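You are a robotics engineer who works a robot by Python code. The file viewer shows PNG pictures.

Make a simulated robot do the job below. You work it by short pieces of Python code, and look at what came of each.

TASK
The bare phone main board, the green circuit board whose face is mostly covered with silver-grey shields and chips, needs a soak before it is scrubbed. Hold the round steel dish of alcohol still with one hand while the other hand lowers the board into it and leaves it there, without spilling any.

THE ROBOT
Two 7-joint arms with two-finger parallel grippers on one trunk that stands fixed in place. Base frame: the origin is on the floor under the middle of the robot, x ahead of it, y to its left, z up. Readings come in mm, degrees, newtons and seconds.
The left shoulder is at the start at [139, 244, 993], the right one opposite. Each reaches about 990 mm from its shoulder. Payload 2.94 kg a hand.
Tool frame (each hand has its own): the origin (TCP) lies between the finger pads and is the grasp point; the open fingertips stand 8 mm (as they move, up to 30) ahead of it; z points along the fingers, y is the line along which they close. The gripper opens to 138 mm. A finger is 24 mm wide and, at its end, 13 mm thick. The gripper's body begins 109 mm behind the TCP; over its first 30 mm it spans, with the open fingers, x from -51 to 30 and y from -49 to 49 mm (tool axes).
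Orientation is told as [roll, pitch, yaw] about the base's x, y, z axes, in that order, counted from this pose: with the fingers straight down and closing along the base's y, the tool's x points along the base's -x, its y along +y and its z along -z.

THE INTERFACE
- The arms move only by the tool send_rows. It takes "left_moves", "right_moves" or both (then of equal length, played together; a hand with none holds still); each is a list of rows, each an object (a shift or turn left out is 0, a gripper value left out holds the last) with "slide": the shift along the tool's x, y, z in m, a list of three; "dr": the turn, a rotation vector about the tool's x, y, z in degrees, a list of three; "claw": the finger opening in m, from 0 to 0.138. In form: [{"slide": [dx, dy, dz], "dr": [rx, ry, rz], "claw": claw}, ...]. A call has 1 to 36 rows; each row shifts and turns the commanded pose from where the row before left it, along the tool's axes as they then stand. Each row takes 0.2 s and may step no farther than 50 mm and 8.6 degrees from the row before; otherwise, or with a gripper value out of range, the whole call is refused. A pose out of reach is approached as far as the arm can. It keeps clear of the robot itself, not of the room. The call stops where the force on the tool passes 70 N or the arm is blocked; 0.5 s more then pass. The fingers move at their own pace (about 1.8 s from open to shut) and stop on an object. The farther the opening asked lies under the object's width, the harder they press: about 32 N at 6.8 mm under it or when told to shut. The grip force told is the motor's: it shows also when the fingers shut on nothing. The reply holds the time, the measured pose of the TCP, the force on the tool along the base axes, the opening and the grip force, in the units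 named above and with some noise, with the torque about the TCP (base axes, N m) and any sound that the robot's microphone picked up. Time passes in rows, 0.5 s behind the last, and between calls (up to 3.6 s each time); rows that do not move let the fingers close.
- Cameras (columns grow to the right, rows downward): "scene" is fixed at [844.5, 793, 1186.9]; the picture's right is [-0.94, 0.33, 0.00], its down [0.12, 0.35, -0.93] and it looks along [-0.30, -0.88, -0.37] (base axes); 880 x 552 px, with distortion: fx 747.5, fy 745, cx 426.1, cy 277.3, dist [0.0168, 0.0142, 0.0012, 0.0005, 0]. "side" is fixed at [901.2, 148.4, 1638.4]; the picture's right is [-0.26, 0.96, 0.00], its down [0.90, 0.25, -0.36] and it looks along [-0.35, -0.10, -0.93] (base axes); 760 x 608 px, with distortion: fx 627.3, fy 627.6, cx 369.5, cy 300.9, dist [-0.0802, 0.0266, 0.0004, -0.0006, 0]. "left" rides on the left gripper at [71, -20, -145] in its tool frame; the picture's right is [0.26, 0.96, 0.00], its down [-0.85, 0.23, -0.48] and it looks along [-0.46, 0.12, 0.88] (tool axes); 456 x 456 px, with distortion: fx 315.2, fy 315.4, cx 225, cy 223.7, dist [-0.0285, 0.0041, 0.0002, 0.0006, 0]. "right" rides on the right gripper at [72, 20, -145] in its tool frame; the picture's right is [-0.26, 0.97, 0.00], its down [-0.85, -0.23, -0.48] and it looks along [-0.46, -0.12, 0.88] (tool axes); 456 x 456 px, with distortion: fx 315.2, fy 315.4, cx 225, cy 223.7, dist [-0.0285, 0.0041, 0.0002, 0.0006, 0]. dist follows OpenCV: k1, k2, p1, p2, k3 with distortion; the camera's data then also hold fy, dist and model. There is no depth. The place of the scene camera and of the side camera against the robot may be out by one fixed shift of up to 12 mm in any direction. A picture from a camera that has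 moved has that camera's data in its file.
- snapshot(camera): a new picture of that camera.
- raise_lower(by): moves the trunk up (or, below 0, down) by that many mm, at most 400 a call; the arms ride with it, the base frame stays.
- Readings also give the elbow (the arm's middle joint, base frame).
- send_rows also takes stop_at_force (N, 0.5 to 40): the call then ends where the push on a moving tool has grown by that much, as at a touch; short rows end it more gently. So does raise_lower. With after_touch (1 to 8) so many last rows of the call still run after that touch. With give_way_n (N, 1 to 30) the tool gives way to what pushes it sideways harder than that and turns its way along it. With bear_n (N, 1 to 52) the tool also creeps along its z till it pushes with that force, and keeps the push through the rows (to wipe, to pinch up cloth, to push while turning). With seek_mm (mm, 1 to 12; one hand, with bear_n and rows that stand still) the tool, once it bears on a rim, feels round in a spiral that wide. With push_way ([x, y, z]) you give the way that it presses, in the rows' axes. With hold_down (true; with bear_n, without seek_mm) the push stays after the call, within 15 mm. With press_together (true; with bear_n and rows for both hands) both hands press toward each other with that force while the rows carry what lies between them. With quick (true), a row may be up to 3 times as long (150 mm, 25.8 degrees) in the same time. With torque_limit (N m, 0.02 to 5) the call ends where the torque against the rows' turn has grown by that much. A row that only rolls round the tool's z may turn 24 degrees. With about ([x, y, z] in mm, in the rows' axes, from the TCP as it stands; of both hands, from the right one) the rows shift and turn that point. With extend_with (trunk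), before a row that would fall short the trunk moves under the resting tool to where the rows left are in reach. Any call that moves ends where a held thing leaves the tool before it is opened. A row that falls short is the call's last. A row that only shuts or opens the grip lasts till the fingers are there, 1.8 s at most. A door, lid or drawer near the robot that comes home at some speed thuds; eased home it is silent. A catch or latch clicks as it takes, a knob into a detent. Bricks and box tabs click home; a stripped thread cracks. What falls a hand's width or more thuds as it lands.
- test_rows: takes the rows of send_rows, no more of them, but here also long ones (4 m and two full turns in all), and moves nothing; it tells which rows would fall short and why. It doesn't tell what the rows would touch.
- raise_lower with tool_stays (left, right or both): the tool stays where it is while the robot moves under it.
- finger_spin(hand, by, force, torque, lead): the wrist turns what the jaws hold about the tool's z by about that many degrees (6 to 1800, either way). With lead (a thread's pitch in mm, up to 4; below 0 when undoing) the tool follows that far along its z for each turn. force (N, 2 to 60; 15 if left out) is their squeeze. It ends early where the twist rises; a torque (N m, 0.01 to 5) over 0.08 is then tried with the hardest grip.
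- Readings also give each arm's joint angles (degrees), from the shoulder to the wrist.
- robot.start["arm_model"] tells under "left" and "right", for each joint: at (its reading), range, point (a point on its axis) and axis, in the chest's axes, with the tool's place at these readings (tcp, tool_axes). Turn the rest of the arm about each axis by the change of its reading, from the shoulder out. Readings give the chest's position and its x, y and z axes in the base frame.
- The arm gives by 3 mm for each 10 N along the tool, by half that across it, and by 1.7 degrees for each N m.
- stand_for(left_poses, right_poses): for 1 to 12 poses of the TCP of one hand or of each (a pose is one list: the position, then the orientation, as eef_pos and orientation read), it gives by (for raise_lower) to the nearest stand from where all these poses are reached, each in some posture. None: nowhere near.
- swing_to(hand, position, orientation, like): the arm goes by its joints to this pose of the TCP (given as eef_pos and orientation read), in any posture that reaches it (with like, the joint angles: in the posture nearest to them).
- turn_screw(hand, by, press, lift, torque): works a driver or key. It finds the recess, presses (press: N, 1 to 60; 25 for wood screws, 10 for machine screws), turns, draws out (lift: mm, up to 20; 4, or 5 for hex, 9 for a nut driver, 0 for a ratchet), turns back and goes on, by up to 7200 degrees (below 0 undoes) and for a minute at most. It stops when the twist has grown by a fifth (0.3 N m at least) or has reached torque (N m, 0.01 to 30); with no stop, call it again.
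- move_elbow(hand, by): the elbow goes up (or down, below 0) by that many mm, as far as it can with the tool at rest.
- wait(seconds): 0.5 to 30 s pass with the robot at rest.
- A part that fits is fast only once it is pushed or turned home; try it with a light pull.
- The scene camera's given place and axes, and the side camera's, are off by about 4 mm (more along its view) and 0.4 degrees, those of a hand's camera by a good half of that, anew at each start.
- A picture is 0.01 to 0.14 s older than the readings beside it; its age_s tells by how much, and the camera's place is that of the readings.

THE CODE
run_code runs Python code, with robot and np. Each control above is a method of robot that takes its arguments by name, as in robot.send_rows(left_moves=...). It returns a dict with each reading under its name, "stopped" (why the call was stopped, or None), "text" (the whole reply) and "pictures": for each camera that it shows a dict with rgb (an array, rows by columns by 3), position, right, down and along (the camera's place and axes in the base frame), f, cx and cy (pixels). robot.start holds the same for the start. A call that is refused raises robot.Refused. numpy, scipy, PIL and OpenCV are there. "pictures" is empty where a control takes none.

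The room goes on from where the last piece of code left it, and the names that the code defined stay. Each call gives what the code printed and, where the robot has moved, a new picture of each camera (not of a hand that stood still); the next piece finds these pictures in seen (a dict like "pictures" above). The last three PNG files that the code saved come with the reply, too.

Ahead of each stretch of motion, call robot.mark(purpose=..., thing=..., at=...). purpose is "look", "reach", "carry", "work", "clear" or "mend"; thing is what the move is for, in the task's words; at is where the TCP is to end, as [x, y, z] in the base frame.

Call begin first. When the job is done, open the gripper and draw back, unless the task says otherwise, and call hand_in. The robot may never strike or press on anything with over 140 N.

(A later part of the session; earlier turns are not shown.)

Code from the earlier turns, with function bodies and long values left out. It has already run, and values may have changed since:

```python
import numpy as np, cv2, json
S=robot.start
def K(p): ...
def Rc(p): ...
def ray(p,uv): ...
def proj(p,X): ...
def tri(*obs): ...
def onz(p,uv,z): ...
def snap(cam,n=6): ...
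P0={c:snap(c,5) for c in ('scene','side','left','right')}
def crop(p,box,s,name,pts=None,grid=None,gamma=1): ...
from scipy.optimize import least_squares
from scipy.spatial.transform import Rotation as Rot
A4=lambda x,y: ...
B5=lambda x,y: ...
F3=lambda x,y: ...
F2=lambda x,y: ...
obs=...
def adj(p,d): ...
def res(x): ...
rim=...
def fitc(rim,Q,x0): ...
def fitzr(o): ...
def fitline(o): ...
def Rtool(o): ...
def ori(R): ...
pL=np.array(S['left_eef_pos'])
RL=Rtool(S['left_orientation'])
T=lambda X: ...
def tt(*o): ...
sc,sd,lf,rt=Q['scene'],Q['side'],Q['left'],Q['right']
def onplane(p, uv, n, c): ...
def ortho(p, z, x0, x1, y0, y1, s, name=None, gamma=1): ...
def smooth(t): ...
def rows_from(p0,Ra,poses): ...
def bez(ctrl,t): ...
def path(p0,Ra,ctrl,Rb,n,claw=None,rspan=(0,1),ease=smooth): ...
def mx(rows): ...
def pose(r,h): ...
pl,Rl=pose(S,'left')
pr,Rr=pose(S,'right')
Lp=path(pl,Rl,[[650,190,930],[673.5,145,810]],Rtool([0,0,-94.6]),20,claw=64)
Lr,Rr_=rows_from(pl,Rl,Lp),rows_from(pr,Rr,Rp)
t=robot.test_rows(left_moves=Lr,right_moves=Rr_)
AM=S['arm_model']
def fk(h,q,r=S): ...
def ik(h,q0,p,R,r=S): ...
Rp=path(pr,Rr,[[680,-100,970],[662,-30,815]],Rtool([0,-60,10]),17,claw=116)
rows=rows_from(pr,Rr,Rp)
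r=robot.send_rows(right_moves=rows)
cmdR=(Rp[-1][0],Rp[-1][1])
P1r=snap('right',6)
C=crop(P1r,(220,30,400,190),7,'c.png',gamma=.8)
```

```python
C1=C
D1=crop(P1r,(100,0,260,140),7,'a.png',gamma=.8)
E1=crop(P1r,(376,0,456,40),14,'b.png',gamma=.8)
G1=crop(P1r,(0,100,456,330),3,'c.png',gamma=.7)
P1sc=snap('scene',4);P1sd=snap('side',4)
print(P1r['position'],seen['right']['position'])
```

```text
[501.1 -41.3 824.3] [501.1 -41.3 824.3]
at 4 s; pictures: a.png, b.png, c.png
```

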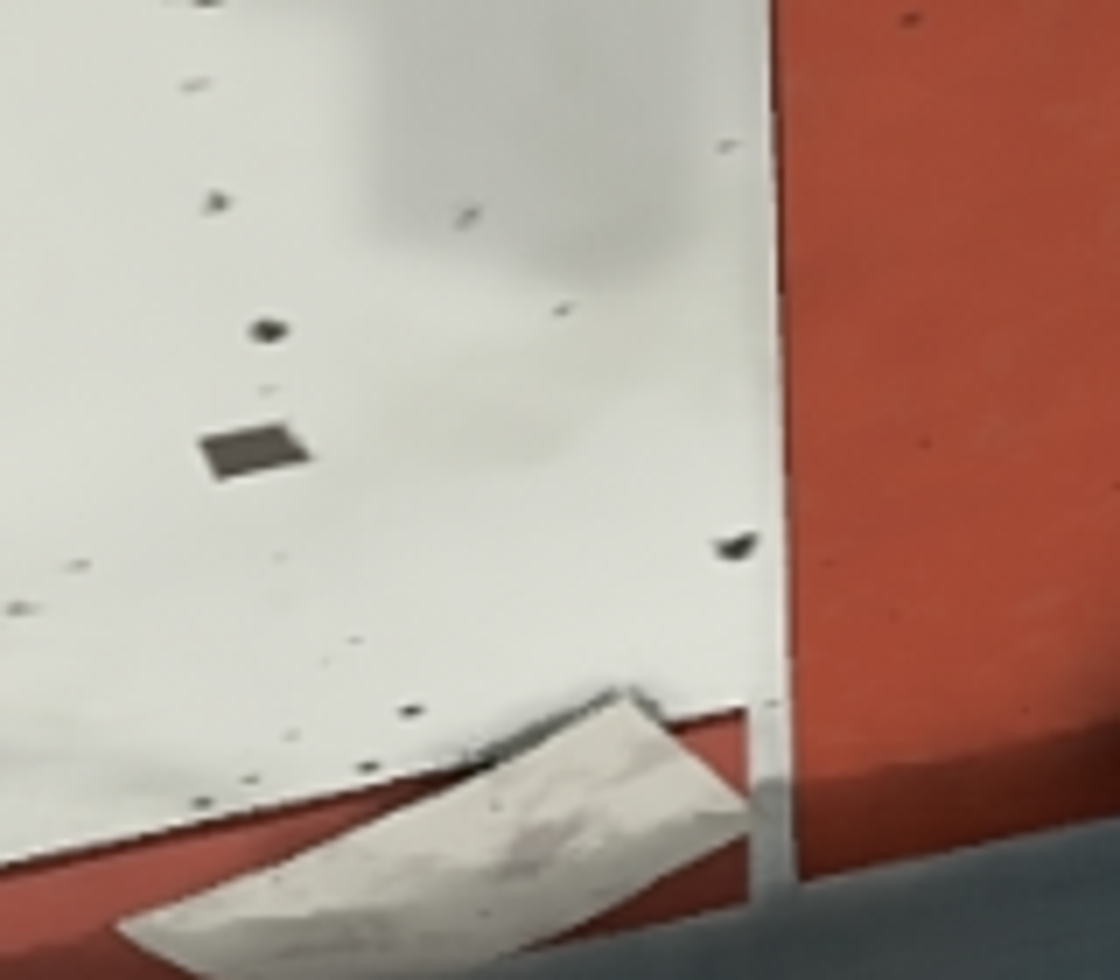

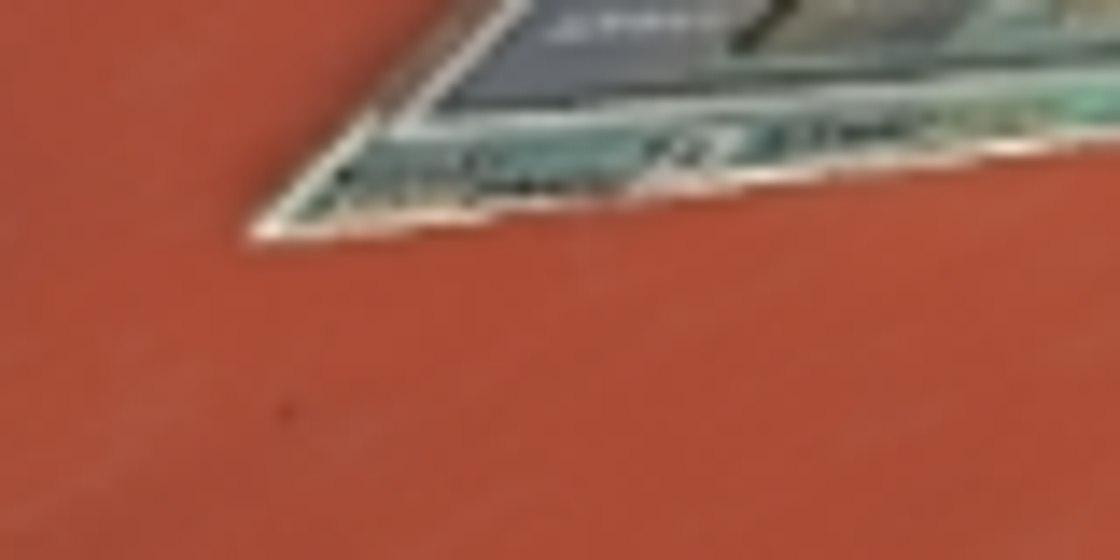

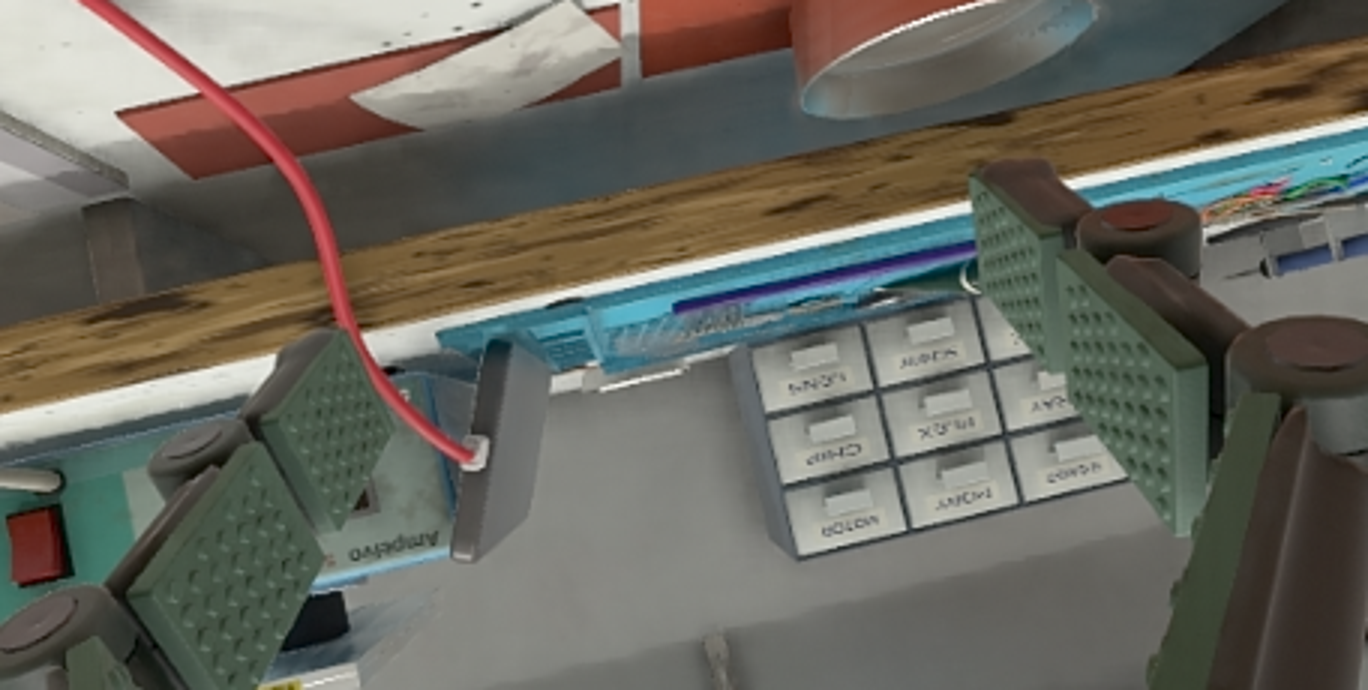

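```python
mk=lambda x0,y0,s:(lambda x,y:(x0+(x+.5)/s-.5,y0+(y+.5)/s-.5))
A12,B12,C12=mk(220,390,12),mk(300,410,12),mk(366,100,12)
Ag=mk(520,170,5)
V={'scene':(P0['scene'],0),'side':(P0['side'],1),'left':(P0['left'],2),'right':(P0['right'],3),'r1':(P1r,3)}
obs.pop('bspot',None)
obs['spot']['r1']=D1(736,548); obs['spot3']['r1']=D1(255,452)
obs['bc1']={'scene':A4(562,313),'side':B5(502,302),'r1':E1(245,240)}
obs['mspot1']={'r1':D1(924,442),'right':C12(295,202),'scene':A12(987,161)}
obs['mspot2']={'r1':D1(910,19),'side':B5(177,97)}
obs['mspot3']={'r1':C1(277,275),'scene':A12(866,303)}
obs['red2']={'r1':G1(117,115),'right':F3(863,533)}
obs['phoneplug']={'r1':G1(475,452),'right':F3(1076,688),'scene':F2(385,594)}
known=[('scene',Ag(265,728),pL+RL@[12,-70,8]),('scene',Ag(128,748),pL+RL@[-12,-70,8])]
rim['r1']=[C1(*p) for p in [(331,728),(352,690),(410,636),(480,590),(580,548),(680,514),(780,485),(880,472),(960,478),(1010,500),(1016,530),(960,585),(870,640),(760,688),(640,730),(520,758),(420,767),(350,757)]]
circ={'rim':rim,
 'liq':{'scene':[A12(*p) for p in [(300,348),(450,340),(600,357),(700,392),(780,470)]],'side':[B12(*p) for p in [(320,285),(445,233),(520,221),(600,233),(715,287),(790,353),(870,560)]],'r1':[C1(*p) for p in [(410,665),(520,652),(620,626),(720,590),(810,545),(885,495)]]}}
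lines={'low':{'r1':[C1(10,918),C1(330,850),C1(640,778),C1(900,722),C1(1170,667),G1(20,323),G1(260,270),G1(560,205)],'right':[C12(870,820),C12(1070,770)],'left':[F3(80,783),F3(360,838)]},
 'topfront':{'scene':[A12(190,10),A12(420,1060)],'side':[B12(10,415),B12(1070,712),B5(1190,812)]},
 'white':{'scene':[A12(120,10),A12(330,1060)],'side':[B12(10,462),B12(1070,765),B5(1190,835)],'right':[C12(930,940),C12(1070,908)],'left':[F3(60,822),F3(600,928)],'r1':[C1(20,1108),C1(350,1035),C1(700,958),C1(980,900),C1(1250,840),G1(40,405),G1(500,302)]}}
def adjc(p,d,sh=0):
    q=dict(p);R=Rc(p); q['position']=np.array(p['position'])+R.T@d[:3]+sh
    q['right'],q['down'],q['along']=Rot.from_rotvec(np.radians(d[3:])).as_matrix()@R; return q
def rays(p,uvs):
    n=cv2.undistortPoints(np.array(uvs,float)[:,None],K(p),np.array(p['dist'],float))[:,0]
    d=np.c_[n,np.ones(len(n))]@Rc(p); return np.array(p['position']),d/np.linalg.norm(d,axis=1)[:,None]
def bundle():
    names=list(obs)
    X0=np.array([tri(*[(V[c][0],uv) for c,uv in obs[n].items()])[0] for n in names])
    g0=[789,79,736,45,721,42, 796,0,752,779,800]
    th=np.linspace(0,2*np.pi,181)
    def un(x):
        D=x[:24].reshape(4,6); sh=x[24:27]
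        return {k:adjc(p,D[i],sh if i<2 else 0) for k,(p,i) in V.items()},D,sh,x[27:38],x[38:].reshape(-1,3)
    def res(x,verb=False):
        Q,D,sh,g,X=un(x); r=[]
        def add(n,v):
            r.extend(np.ravel(v))
            if verb and np.abs(v).max()>1.8: print('   ',n,np.round(v,1))
        for n,Xi in zip(names,X):
            for c,uv in obs[n].items(): add((n,c),(proj(Q[c],Xi)[0]-uv)/0.5)
        for c,uv,Xk in known: add(('known',c),(proj(Q[c],Xk)[0]-uv)/1.5)
        for n,(z,rad) in (('rim',g[2:4]),('liq',g[4:6])):
            W=np.c_[g[0]+rad*np.cos(th),g[1]+rad*np.sin(th),np.full(len(th),z)]
            for c,uvs in circ[n].items():
                e=proj(Q[c],W);a=e[:-1];b=e[1:]-a;u=np.array(uvs)[:,None]-a
                t=((u*b).sum(2)/(b*b).sum(1)).clip(0,1); dd=np.linalg.norm(u-t[...,None]*b,axis=2); k=dd.argmin(1); i=np.arange(len(k))
                sg=np.sign(u[i,k,0]*b[k,1]-u[i,k,1]*b[k,0])
                add((n,c),sg*dd[i,k]/(0.6 if n=='rim' else 1.0))
        for n,(x0,z0) in (('low',(g[6],g[8])),('topfront',(g[6],g[9])),('white',(g[10],g[9]))):
            for c,uvs in lines[n].items():
                o,d=rays(Q[c],uvs); nn=np.cross(np.array([x0,79,z0])-o,[g[7],1,0]); nn/=np.linalg.norm(nn)
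                add((n,c),d@nn*Q[c]['f']/0.8)
        for i in range(4): r.extend(D[i,:3]/(2.5 if i<2 else 1.3)); r.extend(D[i,3:]/(0.25 if i<2 else 0.15))
        r.extend(sh/6)
        return np.array(r)
    s=least_squares(res,np.r_[np.zeros(27),g0,X0.ravel()],loss='soft_l1',x_scale='jac',max_nfev=60)
    res(s.x,True); Q,D,sh,g,X=un(s.x)
    sd_=np.sqrt(np.diag(np.linalg.pinv(s.jac.T@s.jac)))
    print(D,sh,s.cost); print('dish x,y,rimz,rimR,liqz,liqR, edge x,slope,lowz,topz,whitex\n',g,'\n',sd_[27:38])
    for n,Xi in zip(names,X): print(n,Xi)
    return Q,D,sh,g,dict(zip(names,X))
Q,Dc,shc,g,XP=bundle()
```

```text
('spot3', 'side') [-3.4  0.1]
    ('low', 'left') [2.3 1. ]
[[ 0.48 -0.38  0.55  0.19 -0.28  0.1 ]
 [-0.   -0.27 -0.16  0.04 -0.14 -0.31]
 [-0.11  0.6   0.61  0.06 -0.03 -0.06]
 [ 1.18  0.3   0.52  0.05  0.23  0.23]] [-8.39 -3.27  2.52] 27.61995685075198
dish x,y,rimz,rimR,liqz,liqR, edge x,slope,lowz,topz,whitex
 [789.89  77.85 735.3   45.54 720.19  41.32 796.34  -0.   752.41 777.45
 801.76] 
 [1.01 1.38 0.8  0.3  1.01 0.74 0.98 0.   0.92 0.9  0.97]
matR [647.7  -14.38 705.43]
matL [634.44 245.66 703.61]
spot [733.42 -19.51 703.24]
spot2 [642.87 -55.57 703.86]
spot3 [698.84 -63.71 703.16]
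shelfcorner [628.06 304.47 699.33]
spot4 [667.75 283.15 701.48]
bluecornerL [827.15 365.45 778.94]
chip [ 913.24 -207.28  861.63]
bc2 [658.82 181.41 707.76]
bc1 [694.34 108.18 707.11]
mspot1 [716.44   0.11 705.14]
mspot2 [657.17  -4.69 705.76]
mspot3 [732.43  22.6  705.22]
red2 [ 773.59 -168.51  704.38]
phoneplug [826.04 -97.34 821.83]
at 4 s; pictures: none, as the robot has not moved
```

```python
th=np.linspace(0,2*np.pi,73)
def circ3(z,rad,c=None):
    c=g[:2] if c is None else c
    return np.c_[c[0]+rad*np.cos(th),c[1]+rad*np.sin(th),np.full(len(th),z)]
crop(Q['r1'],(250,50,380,150),10,'a.png',pts=[((0,255,0),proj(Q['r1'],circ3(735.3,45.5))),((255,255,0),proj(Q['r1'],circ3(720,45))),((0,255,255),proj(Q['r1'],circ3(710,44.5))),((255,255,255),proj(Q['r1'],circ3(705,40)))],gamma=.7)
crop(Q['scene'],(220,390,310,480),12,'b.png',pts=[((0,255,0),proj(Q['scene'],circ3(735.3,45.5))),((255,255,0),proj(Q['scene'],circ3(720,41.3))),((0,255,255),proj(Q['scene'],circ3(710,44.5))),((0,0,255),proj(Q['scene'],circ3(706,40)))],gamma=.8)
pR,RR=pose(r,'right')
def onpl(p,uv,n,c,p0,R):
    o,d=ray(p,uv); o=(o-p0)@R; d=d@R; n=np.array(n,float); return (o+d*(c-n@o)/(n@d)).round(1)
print([onpl(Q['r1'],G1(*q),[1,0,0],x,pR,RR) for q,x in (((970,175),12),((337,330),12),((980,290),-12),((395,428),-12))])
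pR0,RR0=pose(S,'right')
print([onpl(Q['right'],F3(*q),[1,0,0],x,pR0,RR0) for q,x in (((1053,472),12),((276,666),12),((1060,595),-12),((330,770),-12))])
sc1=dict(Q['scene'],rgb=P1sc['rgb']);sd1=dict(Q['side'],rgb=P1sd['rgb'])
pts=np.array([[sx*12,sy*y,16] for sx in(-1,1) for sy in (-1,1) for y in (58,71)])
H1=crop(sc1,(280,130,540,360),5,'c.png',pts=[((255,0,0),proj(sc1,pR+pts@RR.T))],gamma=.7)
```

```text
[array([12. , 55.3, 15.3]), array([ 12. , -62.6,  17.2]), array([-12. ,  55.5,  19.6]), array([-12. , -61.5,  19.3])]
[array([12. , 65.9,  3.1]), array([ 12. , -70.7,   2.8]), array([-12. ,  66.5,   6.8]), array([-12. , -71.9,   4.5])]
at 4 s; pictures: a.png, b.png, c.png
```

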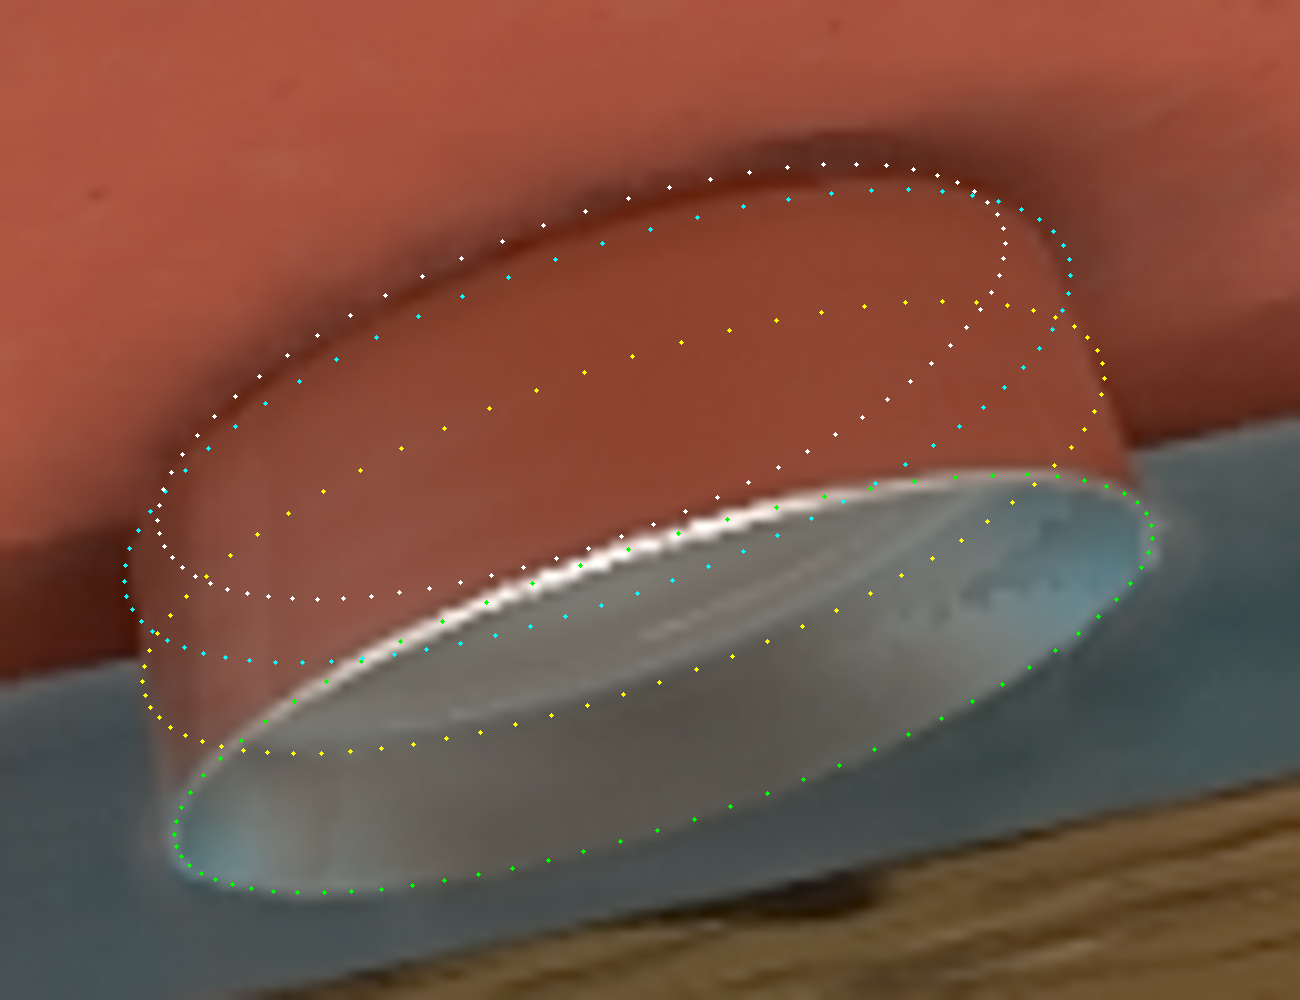

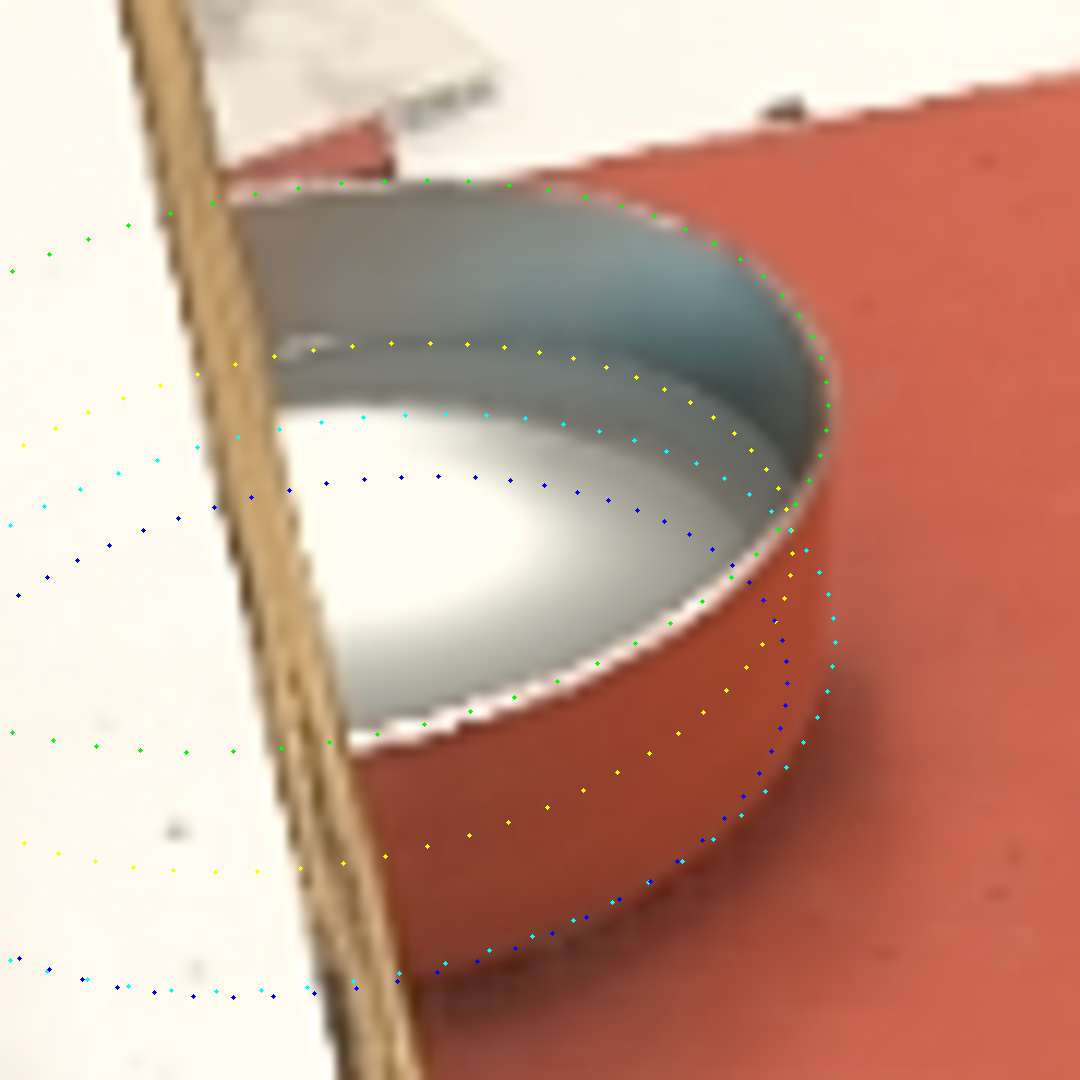

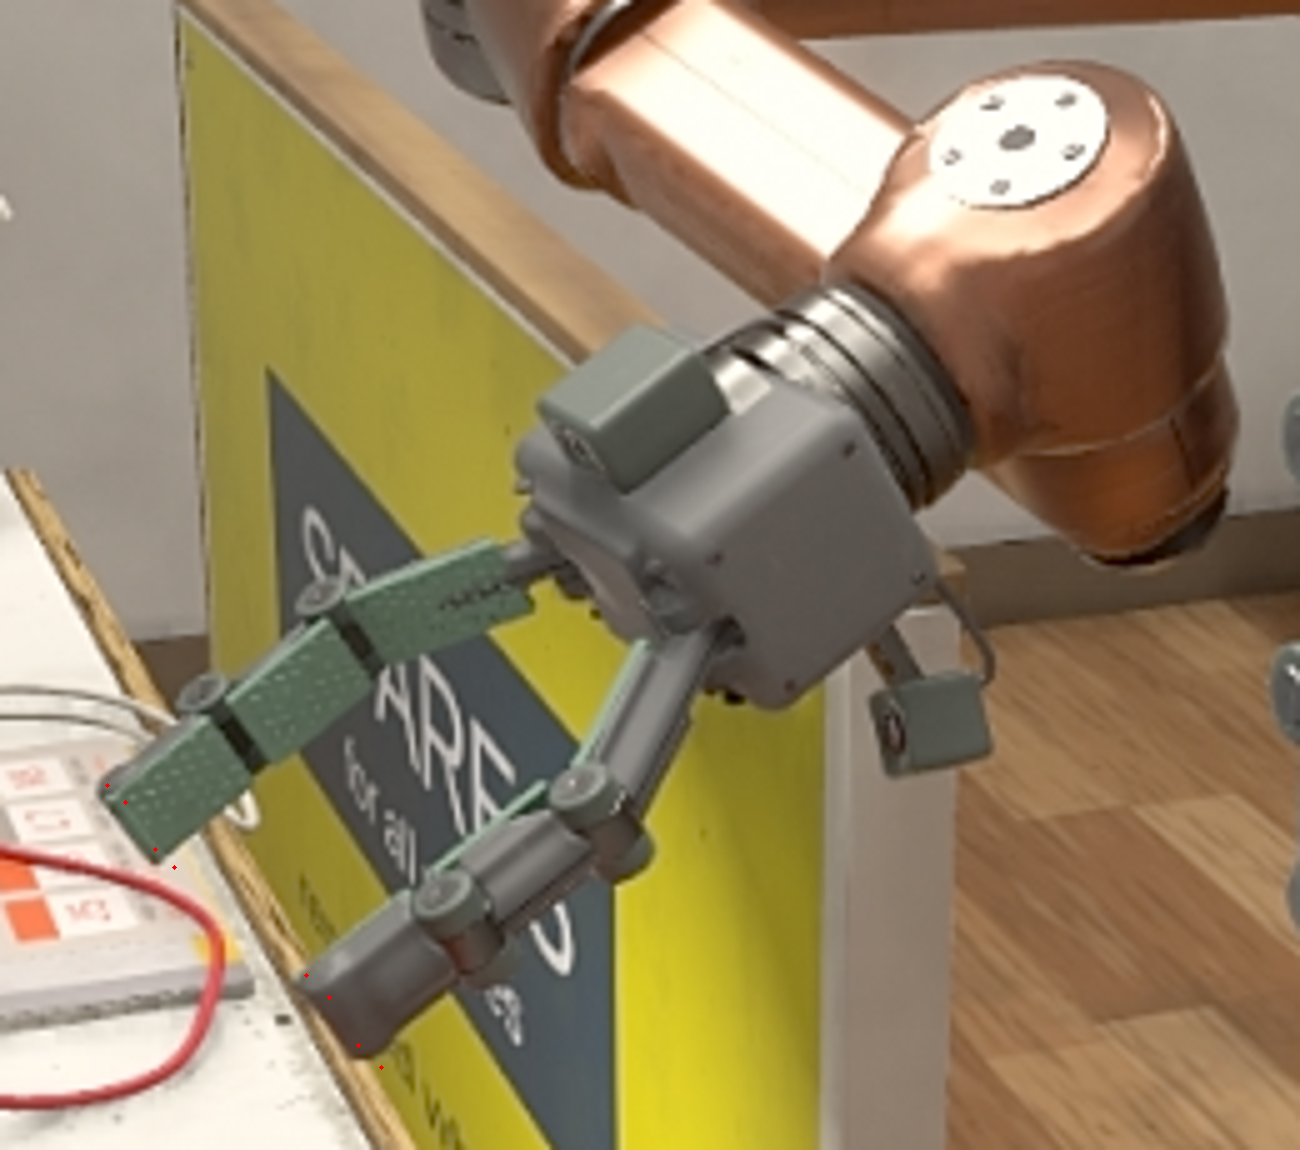

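```python
pl,Rl=pose(r,'left')
def rightgrip(theta,psi,over=5,ztip=None,c=None):
    c=g[:2] if c is None else c
    R=Rtool([0,-(90-theta),psi]); zt=704.8+2.5+12*np.cos(np.radians(theta)) if ztip is None else ztip
    tip=np.array([c[0]+over*np.cos(np.radians(psi)),c[1]+over*np.sin(np.radians(psi)),zt])
    return tip-24.8*R[:,2],R
def lefttip(tip,o):
    R=Rtool(o); return np.array(tip,float)-30*R[:,2],R
for theta,psi in ((30,0),(25,0),(20,0),(15,0),(25,10)):
    pg,Rg=rightgrip(theta,psi)
    Ls=[(np.array([673.5,148,810]),Rtool([0,0,-94.6]),64),(np.array([673.5,148,735]),Rtool([0,0,-94.6]),46),(np.array([700,190,860]),Rtool([0,0,-40]),46),(np.array([740,170,860]),Rtool([0,0,0]),46),(np.array([740,170,860]),Rtool([0,0,0]),46),
        (*lefttip([748,78,790],[0,0,0]),46),(*lefttip([750,78,742],[0,0,0]),46),(*lefttip([784,78,741],[0,-6,0]),46),(*lefttip([785,78,725],[0,-7,0]),46),(*lefttip([785,78,715],[0,-7,0]),46),(*lefttip([785,78,709],[0,-7,0]),50)]
    Rs=[(*cmdR,116)]*3+[(pg-60*Rg[:,2],Rg,110),(pg,Rg,92)]+[(pg,Rg,92)]*6
    t=robot.test_rows(left_moves=rows_from(pl,Rl,Ls),right_moves=rows_from(*cmdR,Rs)); print(theta,psi,pg,t['text'])
```

```text
30 0 [773.41  77.85 730.09] every row is in reach
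25 0 [772.41  77.85 728.66] every row is in reach
20 0 [771.58  77.85 727.06] every row is in reach
15 0 [770.93  77.85 725.31] every row is in reach
25 10 [772.68  74.82 728.66] every row is in reach
at 4 s; pictures: scene, side
```

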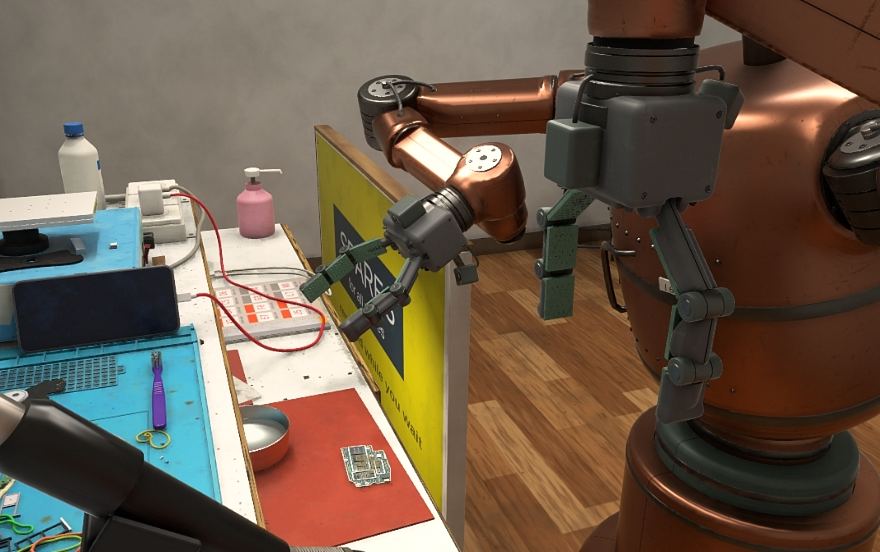

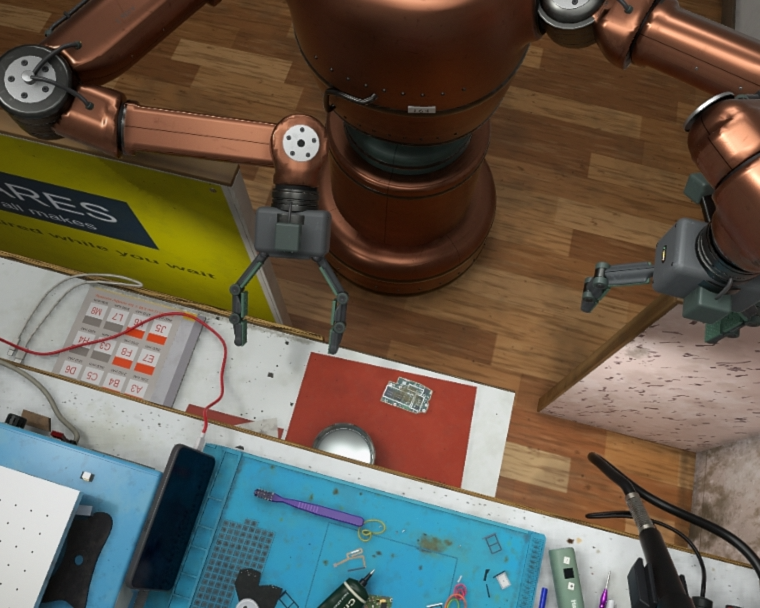

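```python
pg,Rg=rightgrip(22,0)
for tip in ([785,78+20,709],[785,78+50,709],[700,78,730],[660,78,730],[600,78,700]):
    Ls=[(np.array([740,170,860]),Rtool([0,0,0]),46),(*lefttip([tip[0],tip[1],880],[0,0,0]),46),(*lefttip(tip,[0,0,0]),46)]
    Rs=[(pg,Rg,92)]*3
    t=robot.test_rows(left_moves=rows_from(pl,Rl,Ls),right_moves=rows_from(*cmdR,Rs)); print(tip,t['text'])
def boardfit(p,z,name=None,box=(640,715,95,200)):
    im,xs,ys=ortho(p,z,*box,10,name)
    f=im.astype(float); m=((f[...,0]-f[...,1])/(f[...,0]+1)<0.27).astype(np.uint8)
    m[xs<647]=0
    cs,_=cv2.findContours(m,cv2.RETR_EXTERNAL,cv2.CHAIN_APPROX_NONE); k=max(cs,key=cv2.contourArea)[:,0]
    w=np.c_[xs[k[:,1]],ys[k[:,0]]].astype(np.float32)
    print(cv2.minAreaRect(w),cv2.minEnclosingCircle(w)); return w
w=boardfit(Q['side'],707);w=boardfit(Q['scene'],707)
```

```text
[785, 98, 709] every row is in reach
[785, 128, 709] every row is in reach
[700, 78, 730] every row is in reach
[660, 78, 730] every row is in reach
[600, 78, 700] left hand would fall short: row 3 (row 3: the arm would meet the other arm; short by 13.0 mm and 0.0 degrees; another posture of the arm reaches the last pose; with extend_with the robot looks for a place from which the rows are in reach)
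((674.5007934570312, 145.54129028320312), (71.5182113647461, 46.72844696044922), 85.27198028564453) ((676.129150390625, 144.6332244873047), 39.950801849365234)
((674.5842895507812, 145.6914825439453), (72.36666107177734, 46.201324462890625), 85.12486267089844) ((676.2000122070312, 144.8000030517578), 39.836082458496094)
at 4 s; pictures: scene, side
```

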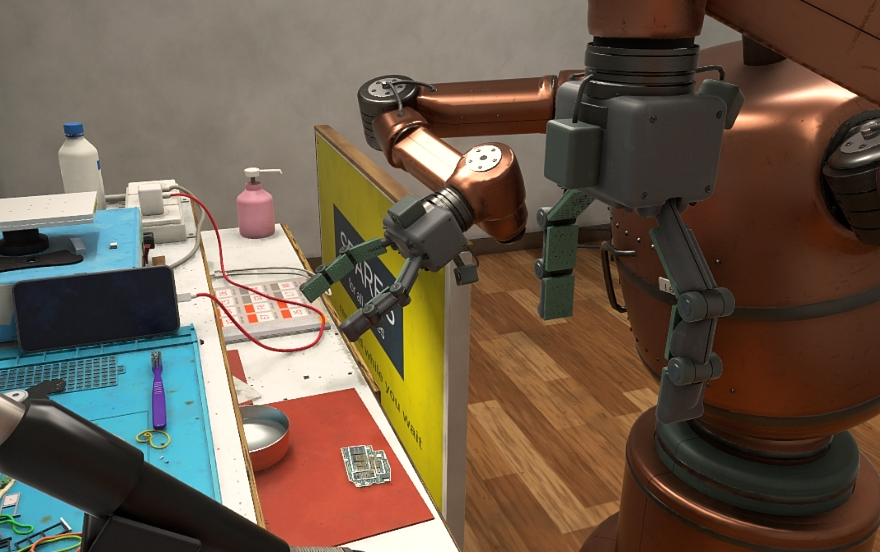

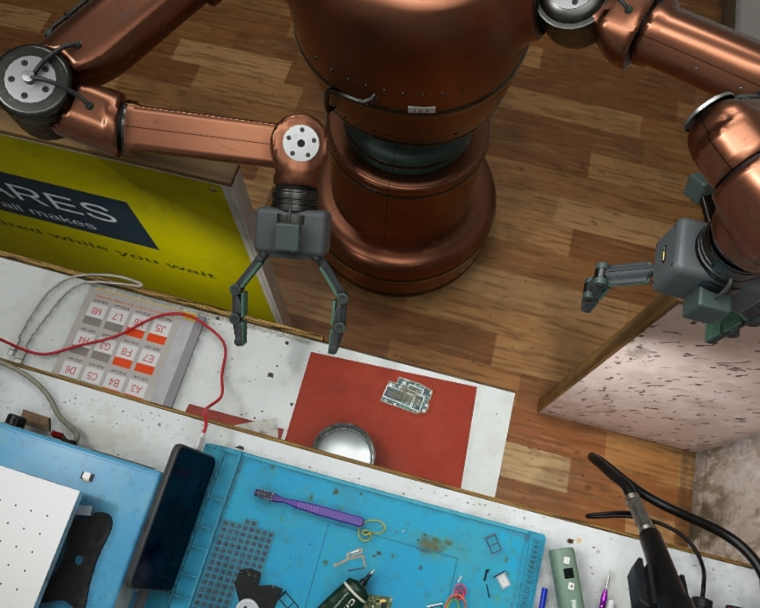

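```python
pl,Rl=pose(r,'left')
Lp=path(pl,Rl,[[640,220,930],[674.8,148.8,860],[674.8,148.8,765]],Rtool([0,0,-94.8]),20,claw=60,rspan=(0,.92))
rows=rows_from(pl,Rl,Lp); print(mx(rows),robot.test_rows(left_moves=rows)['text'])
robot.mark(purpose='reach',thing='phone main board',at=[674.8,148.8,735])
r=robot.send_rows(left_moves=rows); print(r['text'])
cmdL=(Lp[-1][0],Lp[-1][1])
P2l=snap('left',6);P2sc=snap('scene',5);P2r=snap('right',5)
C2=crop(P2l,(60,80,396,360),4,'c.png',gamma=.8)
A2=crop(P2sc,(290,350,450,510),7,'a.png',gamma=.8)
```

```text
(np.float64(29.1), np.float64(7.7)) every row is in reach
time: 8.3
left_eef_pos: [674.9, 149.9, 765.2]
left_orientation: [-0.1, 0.1, -94.6]
left_contact_force: [-0.6, -0.5, -0.9]
left_wrist_torque: [-0.02, 0.04, 0.07]
left_opening: 60.2
left_gripper_force: 0.1
left_joint angles: [91.6, 55.7, -64.2, 105.3, 90.7, -94.2, -25.4]
left_elbow: [462.0, 438.2, 998.1]
right_eef_pos: [661.0, -32.2, 814.1]
right_orientation: [0.1, -59.9, 9.9]
right_contact_force: [-0.5, 0.5, 1.0]
right_wrist_torque: [-0.01, 0.01, -0.04]
right_opening: 115.9
right_gripper_force: 0.1
right_joint angles: [90.8, 52.5, -88.4, 135.7, 13.8, -87.5, 103.1]
right_elbow: [468.9, -421.8, 971.5]
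left joints allow a turn about the tool's z of: [140.0, -190.0]
trunk travel left (down, up): [-159.0, 575.0]
chest position: [94.9, -0.0, 988.7]
chest axes: [[0.9649, 0.0, -0.2627], [0.0, 1.0, 0.0], [0.2627, 0.0, 0.9649]]
at 8 s; pictures: scene, left, side, c.png, a.png
```

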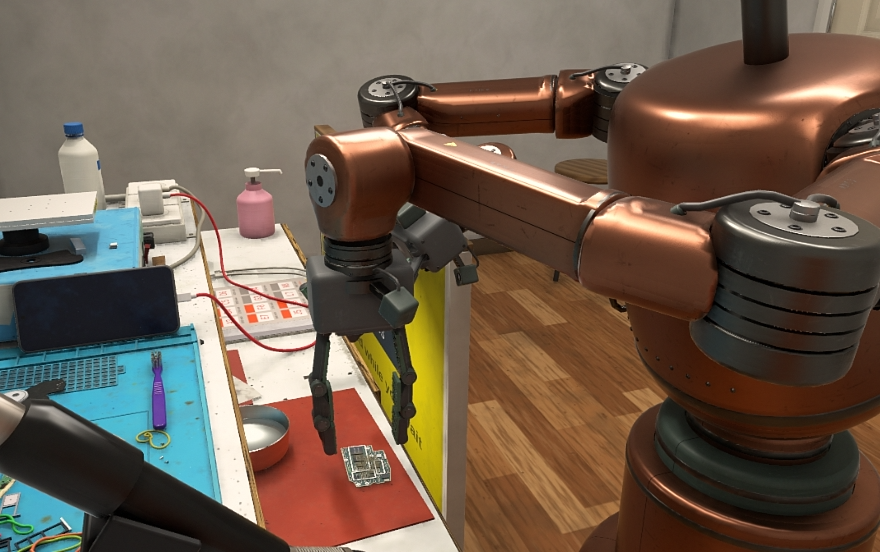

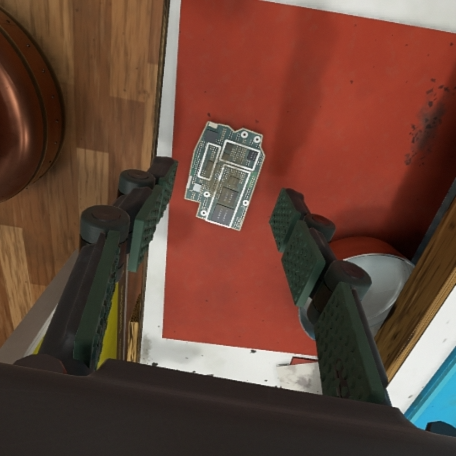

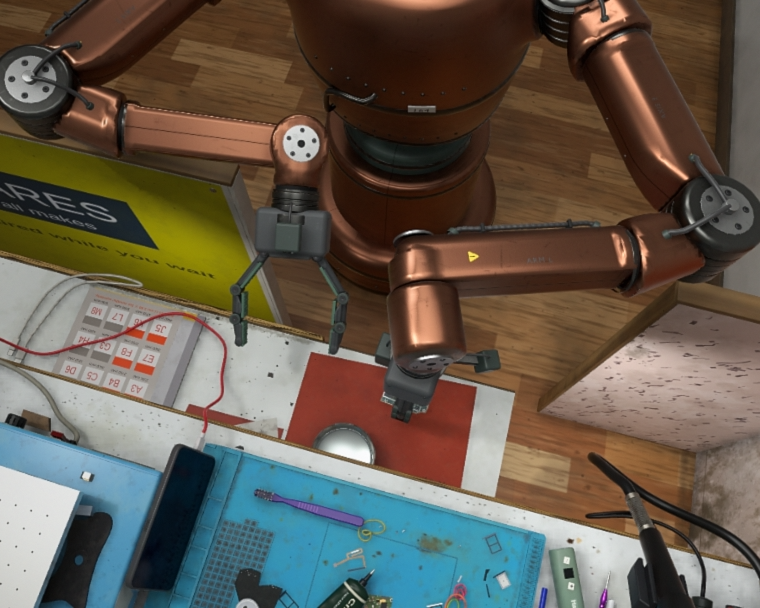

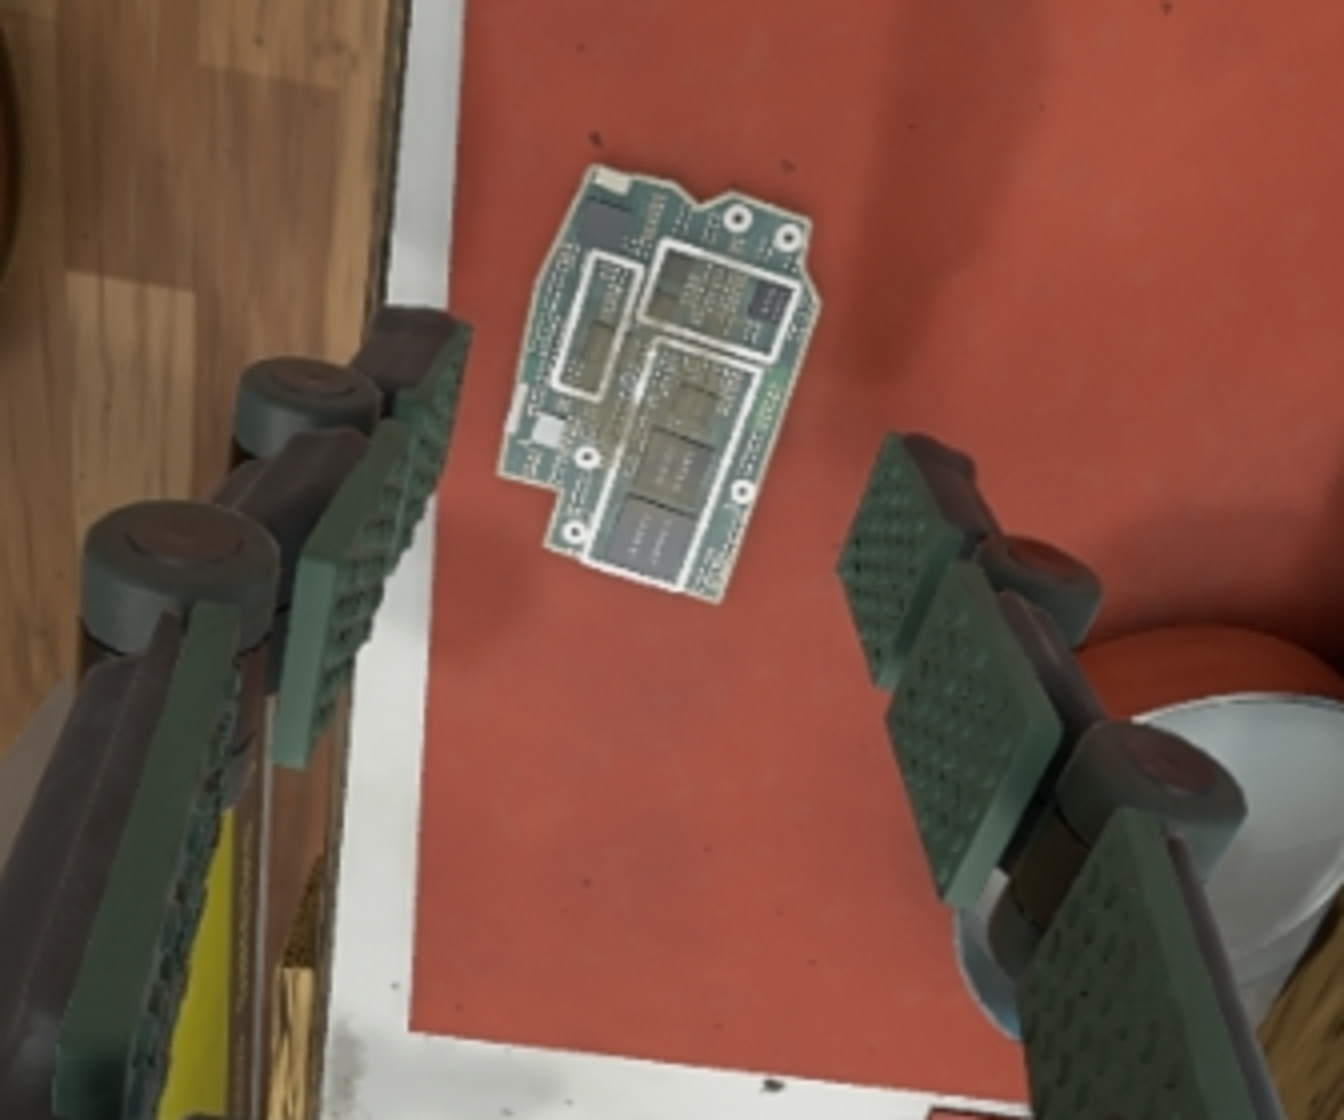

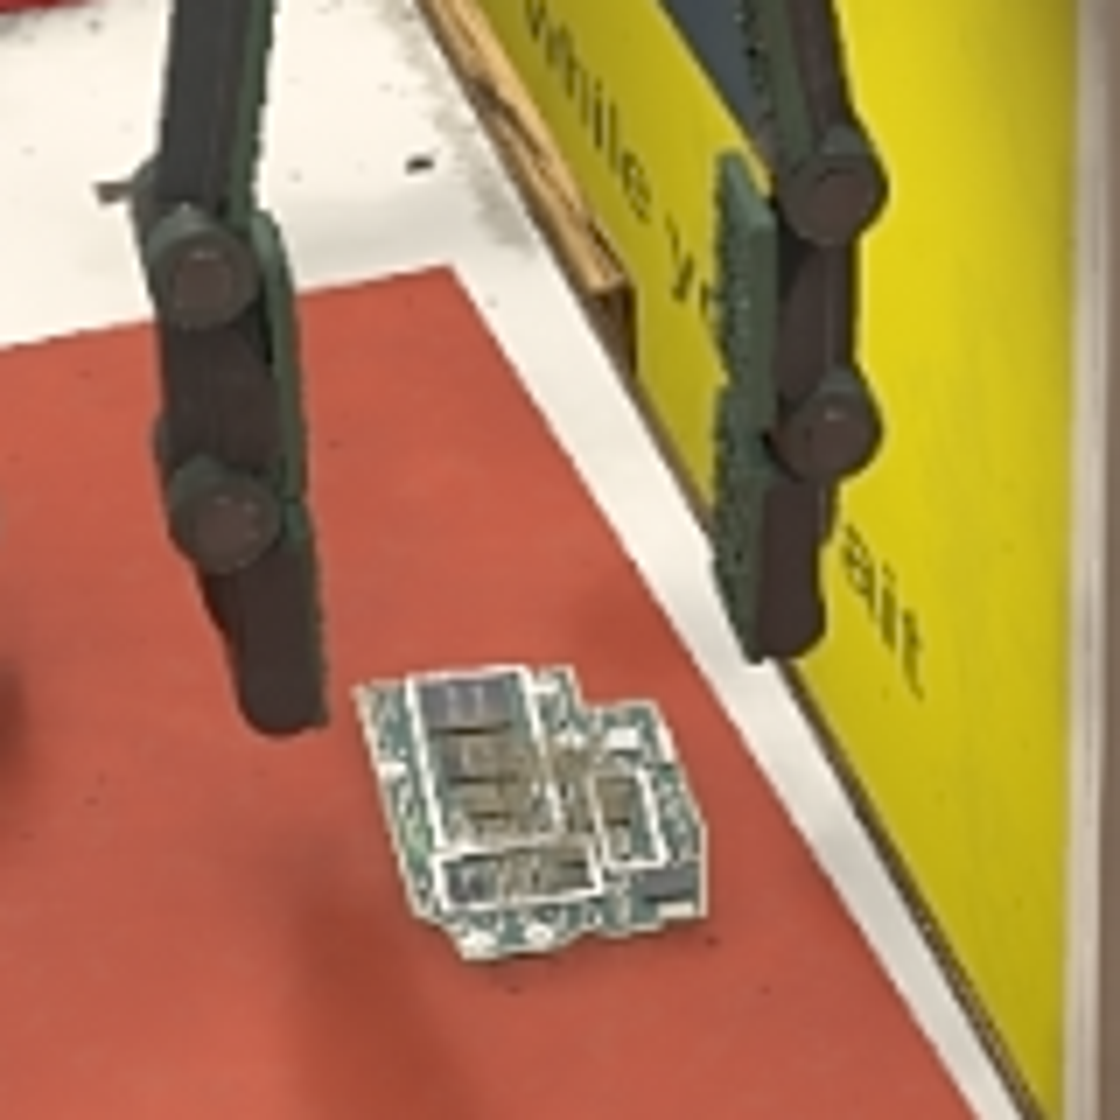

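```python
V['l2']=(P2l,2); V['sc2']=(P2sc,0)
obs['bc1'].update({'l2':C2(720,603),'scene':A2(355,688)})
obs['bc2'].update({'l2':C2(594,164),'scene':A2(707,914)})
obs['bc3']={'l2':C2(498,473),'scene':A2(655,703),'side':B5(595,185)}
obs['bc4']={'l2':C2(545,546),'scene':A2(571,668),'side':B5(546,207)}
obs['bc5']={'l2':C2(811,217),'scene':A2(467,959),'side':B5(728,364)}
obs['ms4']={'l2':C2(596,139),'scene':A2(711,941)}
obs['ms5']={'l2':C2(788,165),'scene':A2(514,988)}
obs['ms6']={'l2':C2(582,47),'scene':A2(765,989)}
obs['matR']['l2']=C2(410,1031); obs['matR']['scene']=A2(452,265)
obs['spot']['l2']=C2(772,1085)
obs['tipA']={'l2':C2(473,326),'sc2':A2(752,660)}
obs['tipB']={'l2':C2(891,433),'sc2':A2(328,722)}
obs['knA']={'l2':C2(305,377),'sc2':A2(831,433)}
obs['knB']={'l2':C2(1038,558),'sc2':A2(226,520)}
obs['kmA']={'l2':C2(180,533),'sc2':A2(832,191)}
obs['kmB']={'l2':C2(1165,765),'sc2':A2(202,277)}
rim['l2']=[C2(*p) for p in [(1145,716),(1200,701),(1270,696),(1335,699),(958,940),(975,995),(1008,1032)]]
Q,Dc,shc,g,XP=bundle()
pl,Rl=pose(r,'left')
for n in ('tipA','tipB','knA','knB','kmA','kmB','bc1','bc2','bc3','bc4','bc5','ms4','ms5'): print(n,(XP[n]-pl)@Rl)
w=boardfit(Q['l2'],XP['bc1'][2],'a.png')
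print(P2l['position'],pl+Rl@[71,-20,-145], S['pictures']['left']['position']-(pL+RL@[71,-20,-145]))
```

```text
('spot3', 'side') [-3.5  0.2]
    ('tipA', 'sc2') [-2.1  0. ]
    ('knA', 'sc2') [ 2.3 -0.2]
    ('kmA', 'sc2') [ 2.4 -0.3]
    ('rim', 'l2') [ 0.  -0.1  0.4 -1.9  0.6 -0.2 -0.3]
    ('low', 'left') [2.1 0.8]
    ('white', 'left') [-0.3 -2. ]
[[ 0.87 -0.33  0.94  0.16 -0.19  0.14]
 [ 0.16  0.11 -0.42  0.05 -0.14 -0.24]
 [ 1.7   1.6   3.27 -0.09  0.16 -0.02]
 [ 2.71  0.48  0.6   0.01  0.19  0.27]] [-9.34 -2.41  1.95] 41.21127764086916
dish x,y,rimz,rimR,liqz,liqR, edge x,slope,lowz,topz,whitex
 [789.82  79.47 735.62  45.62 720.43  41.48 796.11  -0.   752.76 777.78
 801.5 ] 
 [0.85 0.9  0.72 0.28 0.94 0.72 0.87 0.   0.84 0.82 0.86]
matR [647.57 -13.05 706.35]
matL [634.31 247.03 704.3 ]
spot [733.26 -18.03 703.74]
spot2 [642.97 -54.05 704.33]
spot3 [698.87 -62.19 703.57]
shelfcorner [627.93 305.64 700.44]
spot4 [667.47 284.39 702.26]
bluecornerL [826.39 366.66 778.52]
chip [ 913.21 -205.4   861.73]
bc2 [658.94 182.63 708.18]
bc1 [694.04 109.61 707.5 ]
mspot1 [716.38   1.63 705.53]
mspot2 [657.12  -3.2  706.16]
mspot3 [732.3   24.13 705.61]
red2 [ 773.53 -166.87  704.9 ]
phoneplug [826.   -95.64 822.14]
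bc3 [650.67 127.68 706.53]
bc4 [660.8  115.13 706.91]
bc5 [693.99 180.5  707.38]
ms4 [658.76 185.81 705.61]
ms5 [688.8  187.49 706.17]
ms6 [654.56 198.56 705.45]
tipA [646.28 162.82 736.34]
tipB [708.34 158.09 736.68]
knA [632.46 166.17 774.79]
knB [720.71 158.75 773.65]
kmA [632.25 166.71 815.4 ]
kmB [722.61 157.91 813.47]
tipA [ 10.54 -29.52  28.93]
tipB [10.8  32.72 28.48]
knA [ 12.83 -43.62  -9.49]
knB [12.51 44.93 -8.51]
kmA [ 13.42 -43.94 -50.1 ]
kmB [ 11.9   46.83 -48.33]
bc1 [-38.73  22.41  57.59]
bc2 [ 31.25 -18.43  57.11]
bc3 [-24.2  -22.27  58.67]
bc4 [-35.89 -11.16  58.25]
bc5 [31.94 16.67 57.85]
ms4 [ 34.4  -18.86  59.68]
ms5 [38.48 10.94 59.08]
((674.2754516601562, 146.99264526367188), (71.69353485107422, 46.07074737548828), 85.3520278930664) ((676.1500244140625, 145.95001220703125), 40.17422103881836)
[661.4 222.  911.2] [660.89 222.   910.36] [-1.1  1.4  1.4]
at 8 s; pictures: a.png
```

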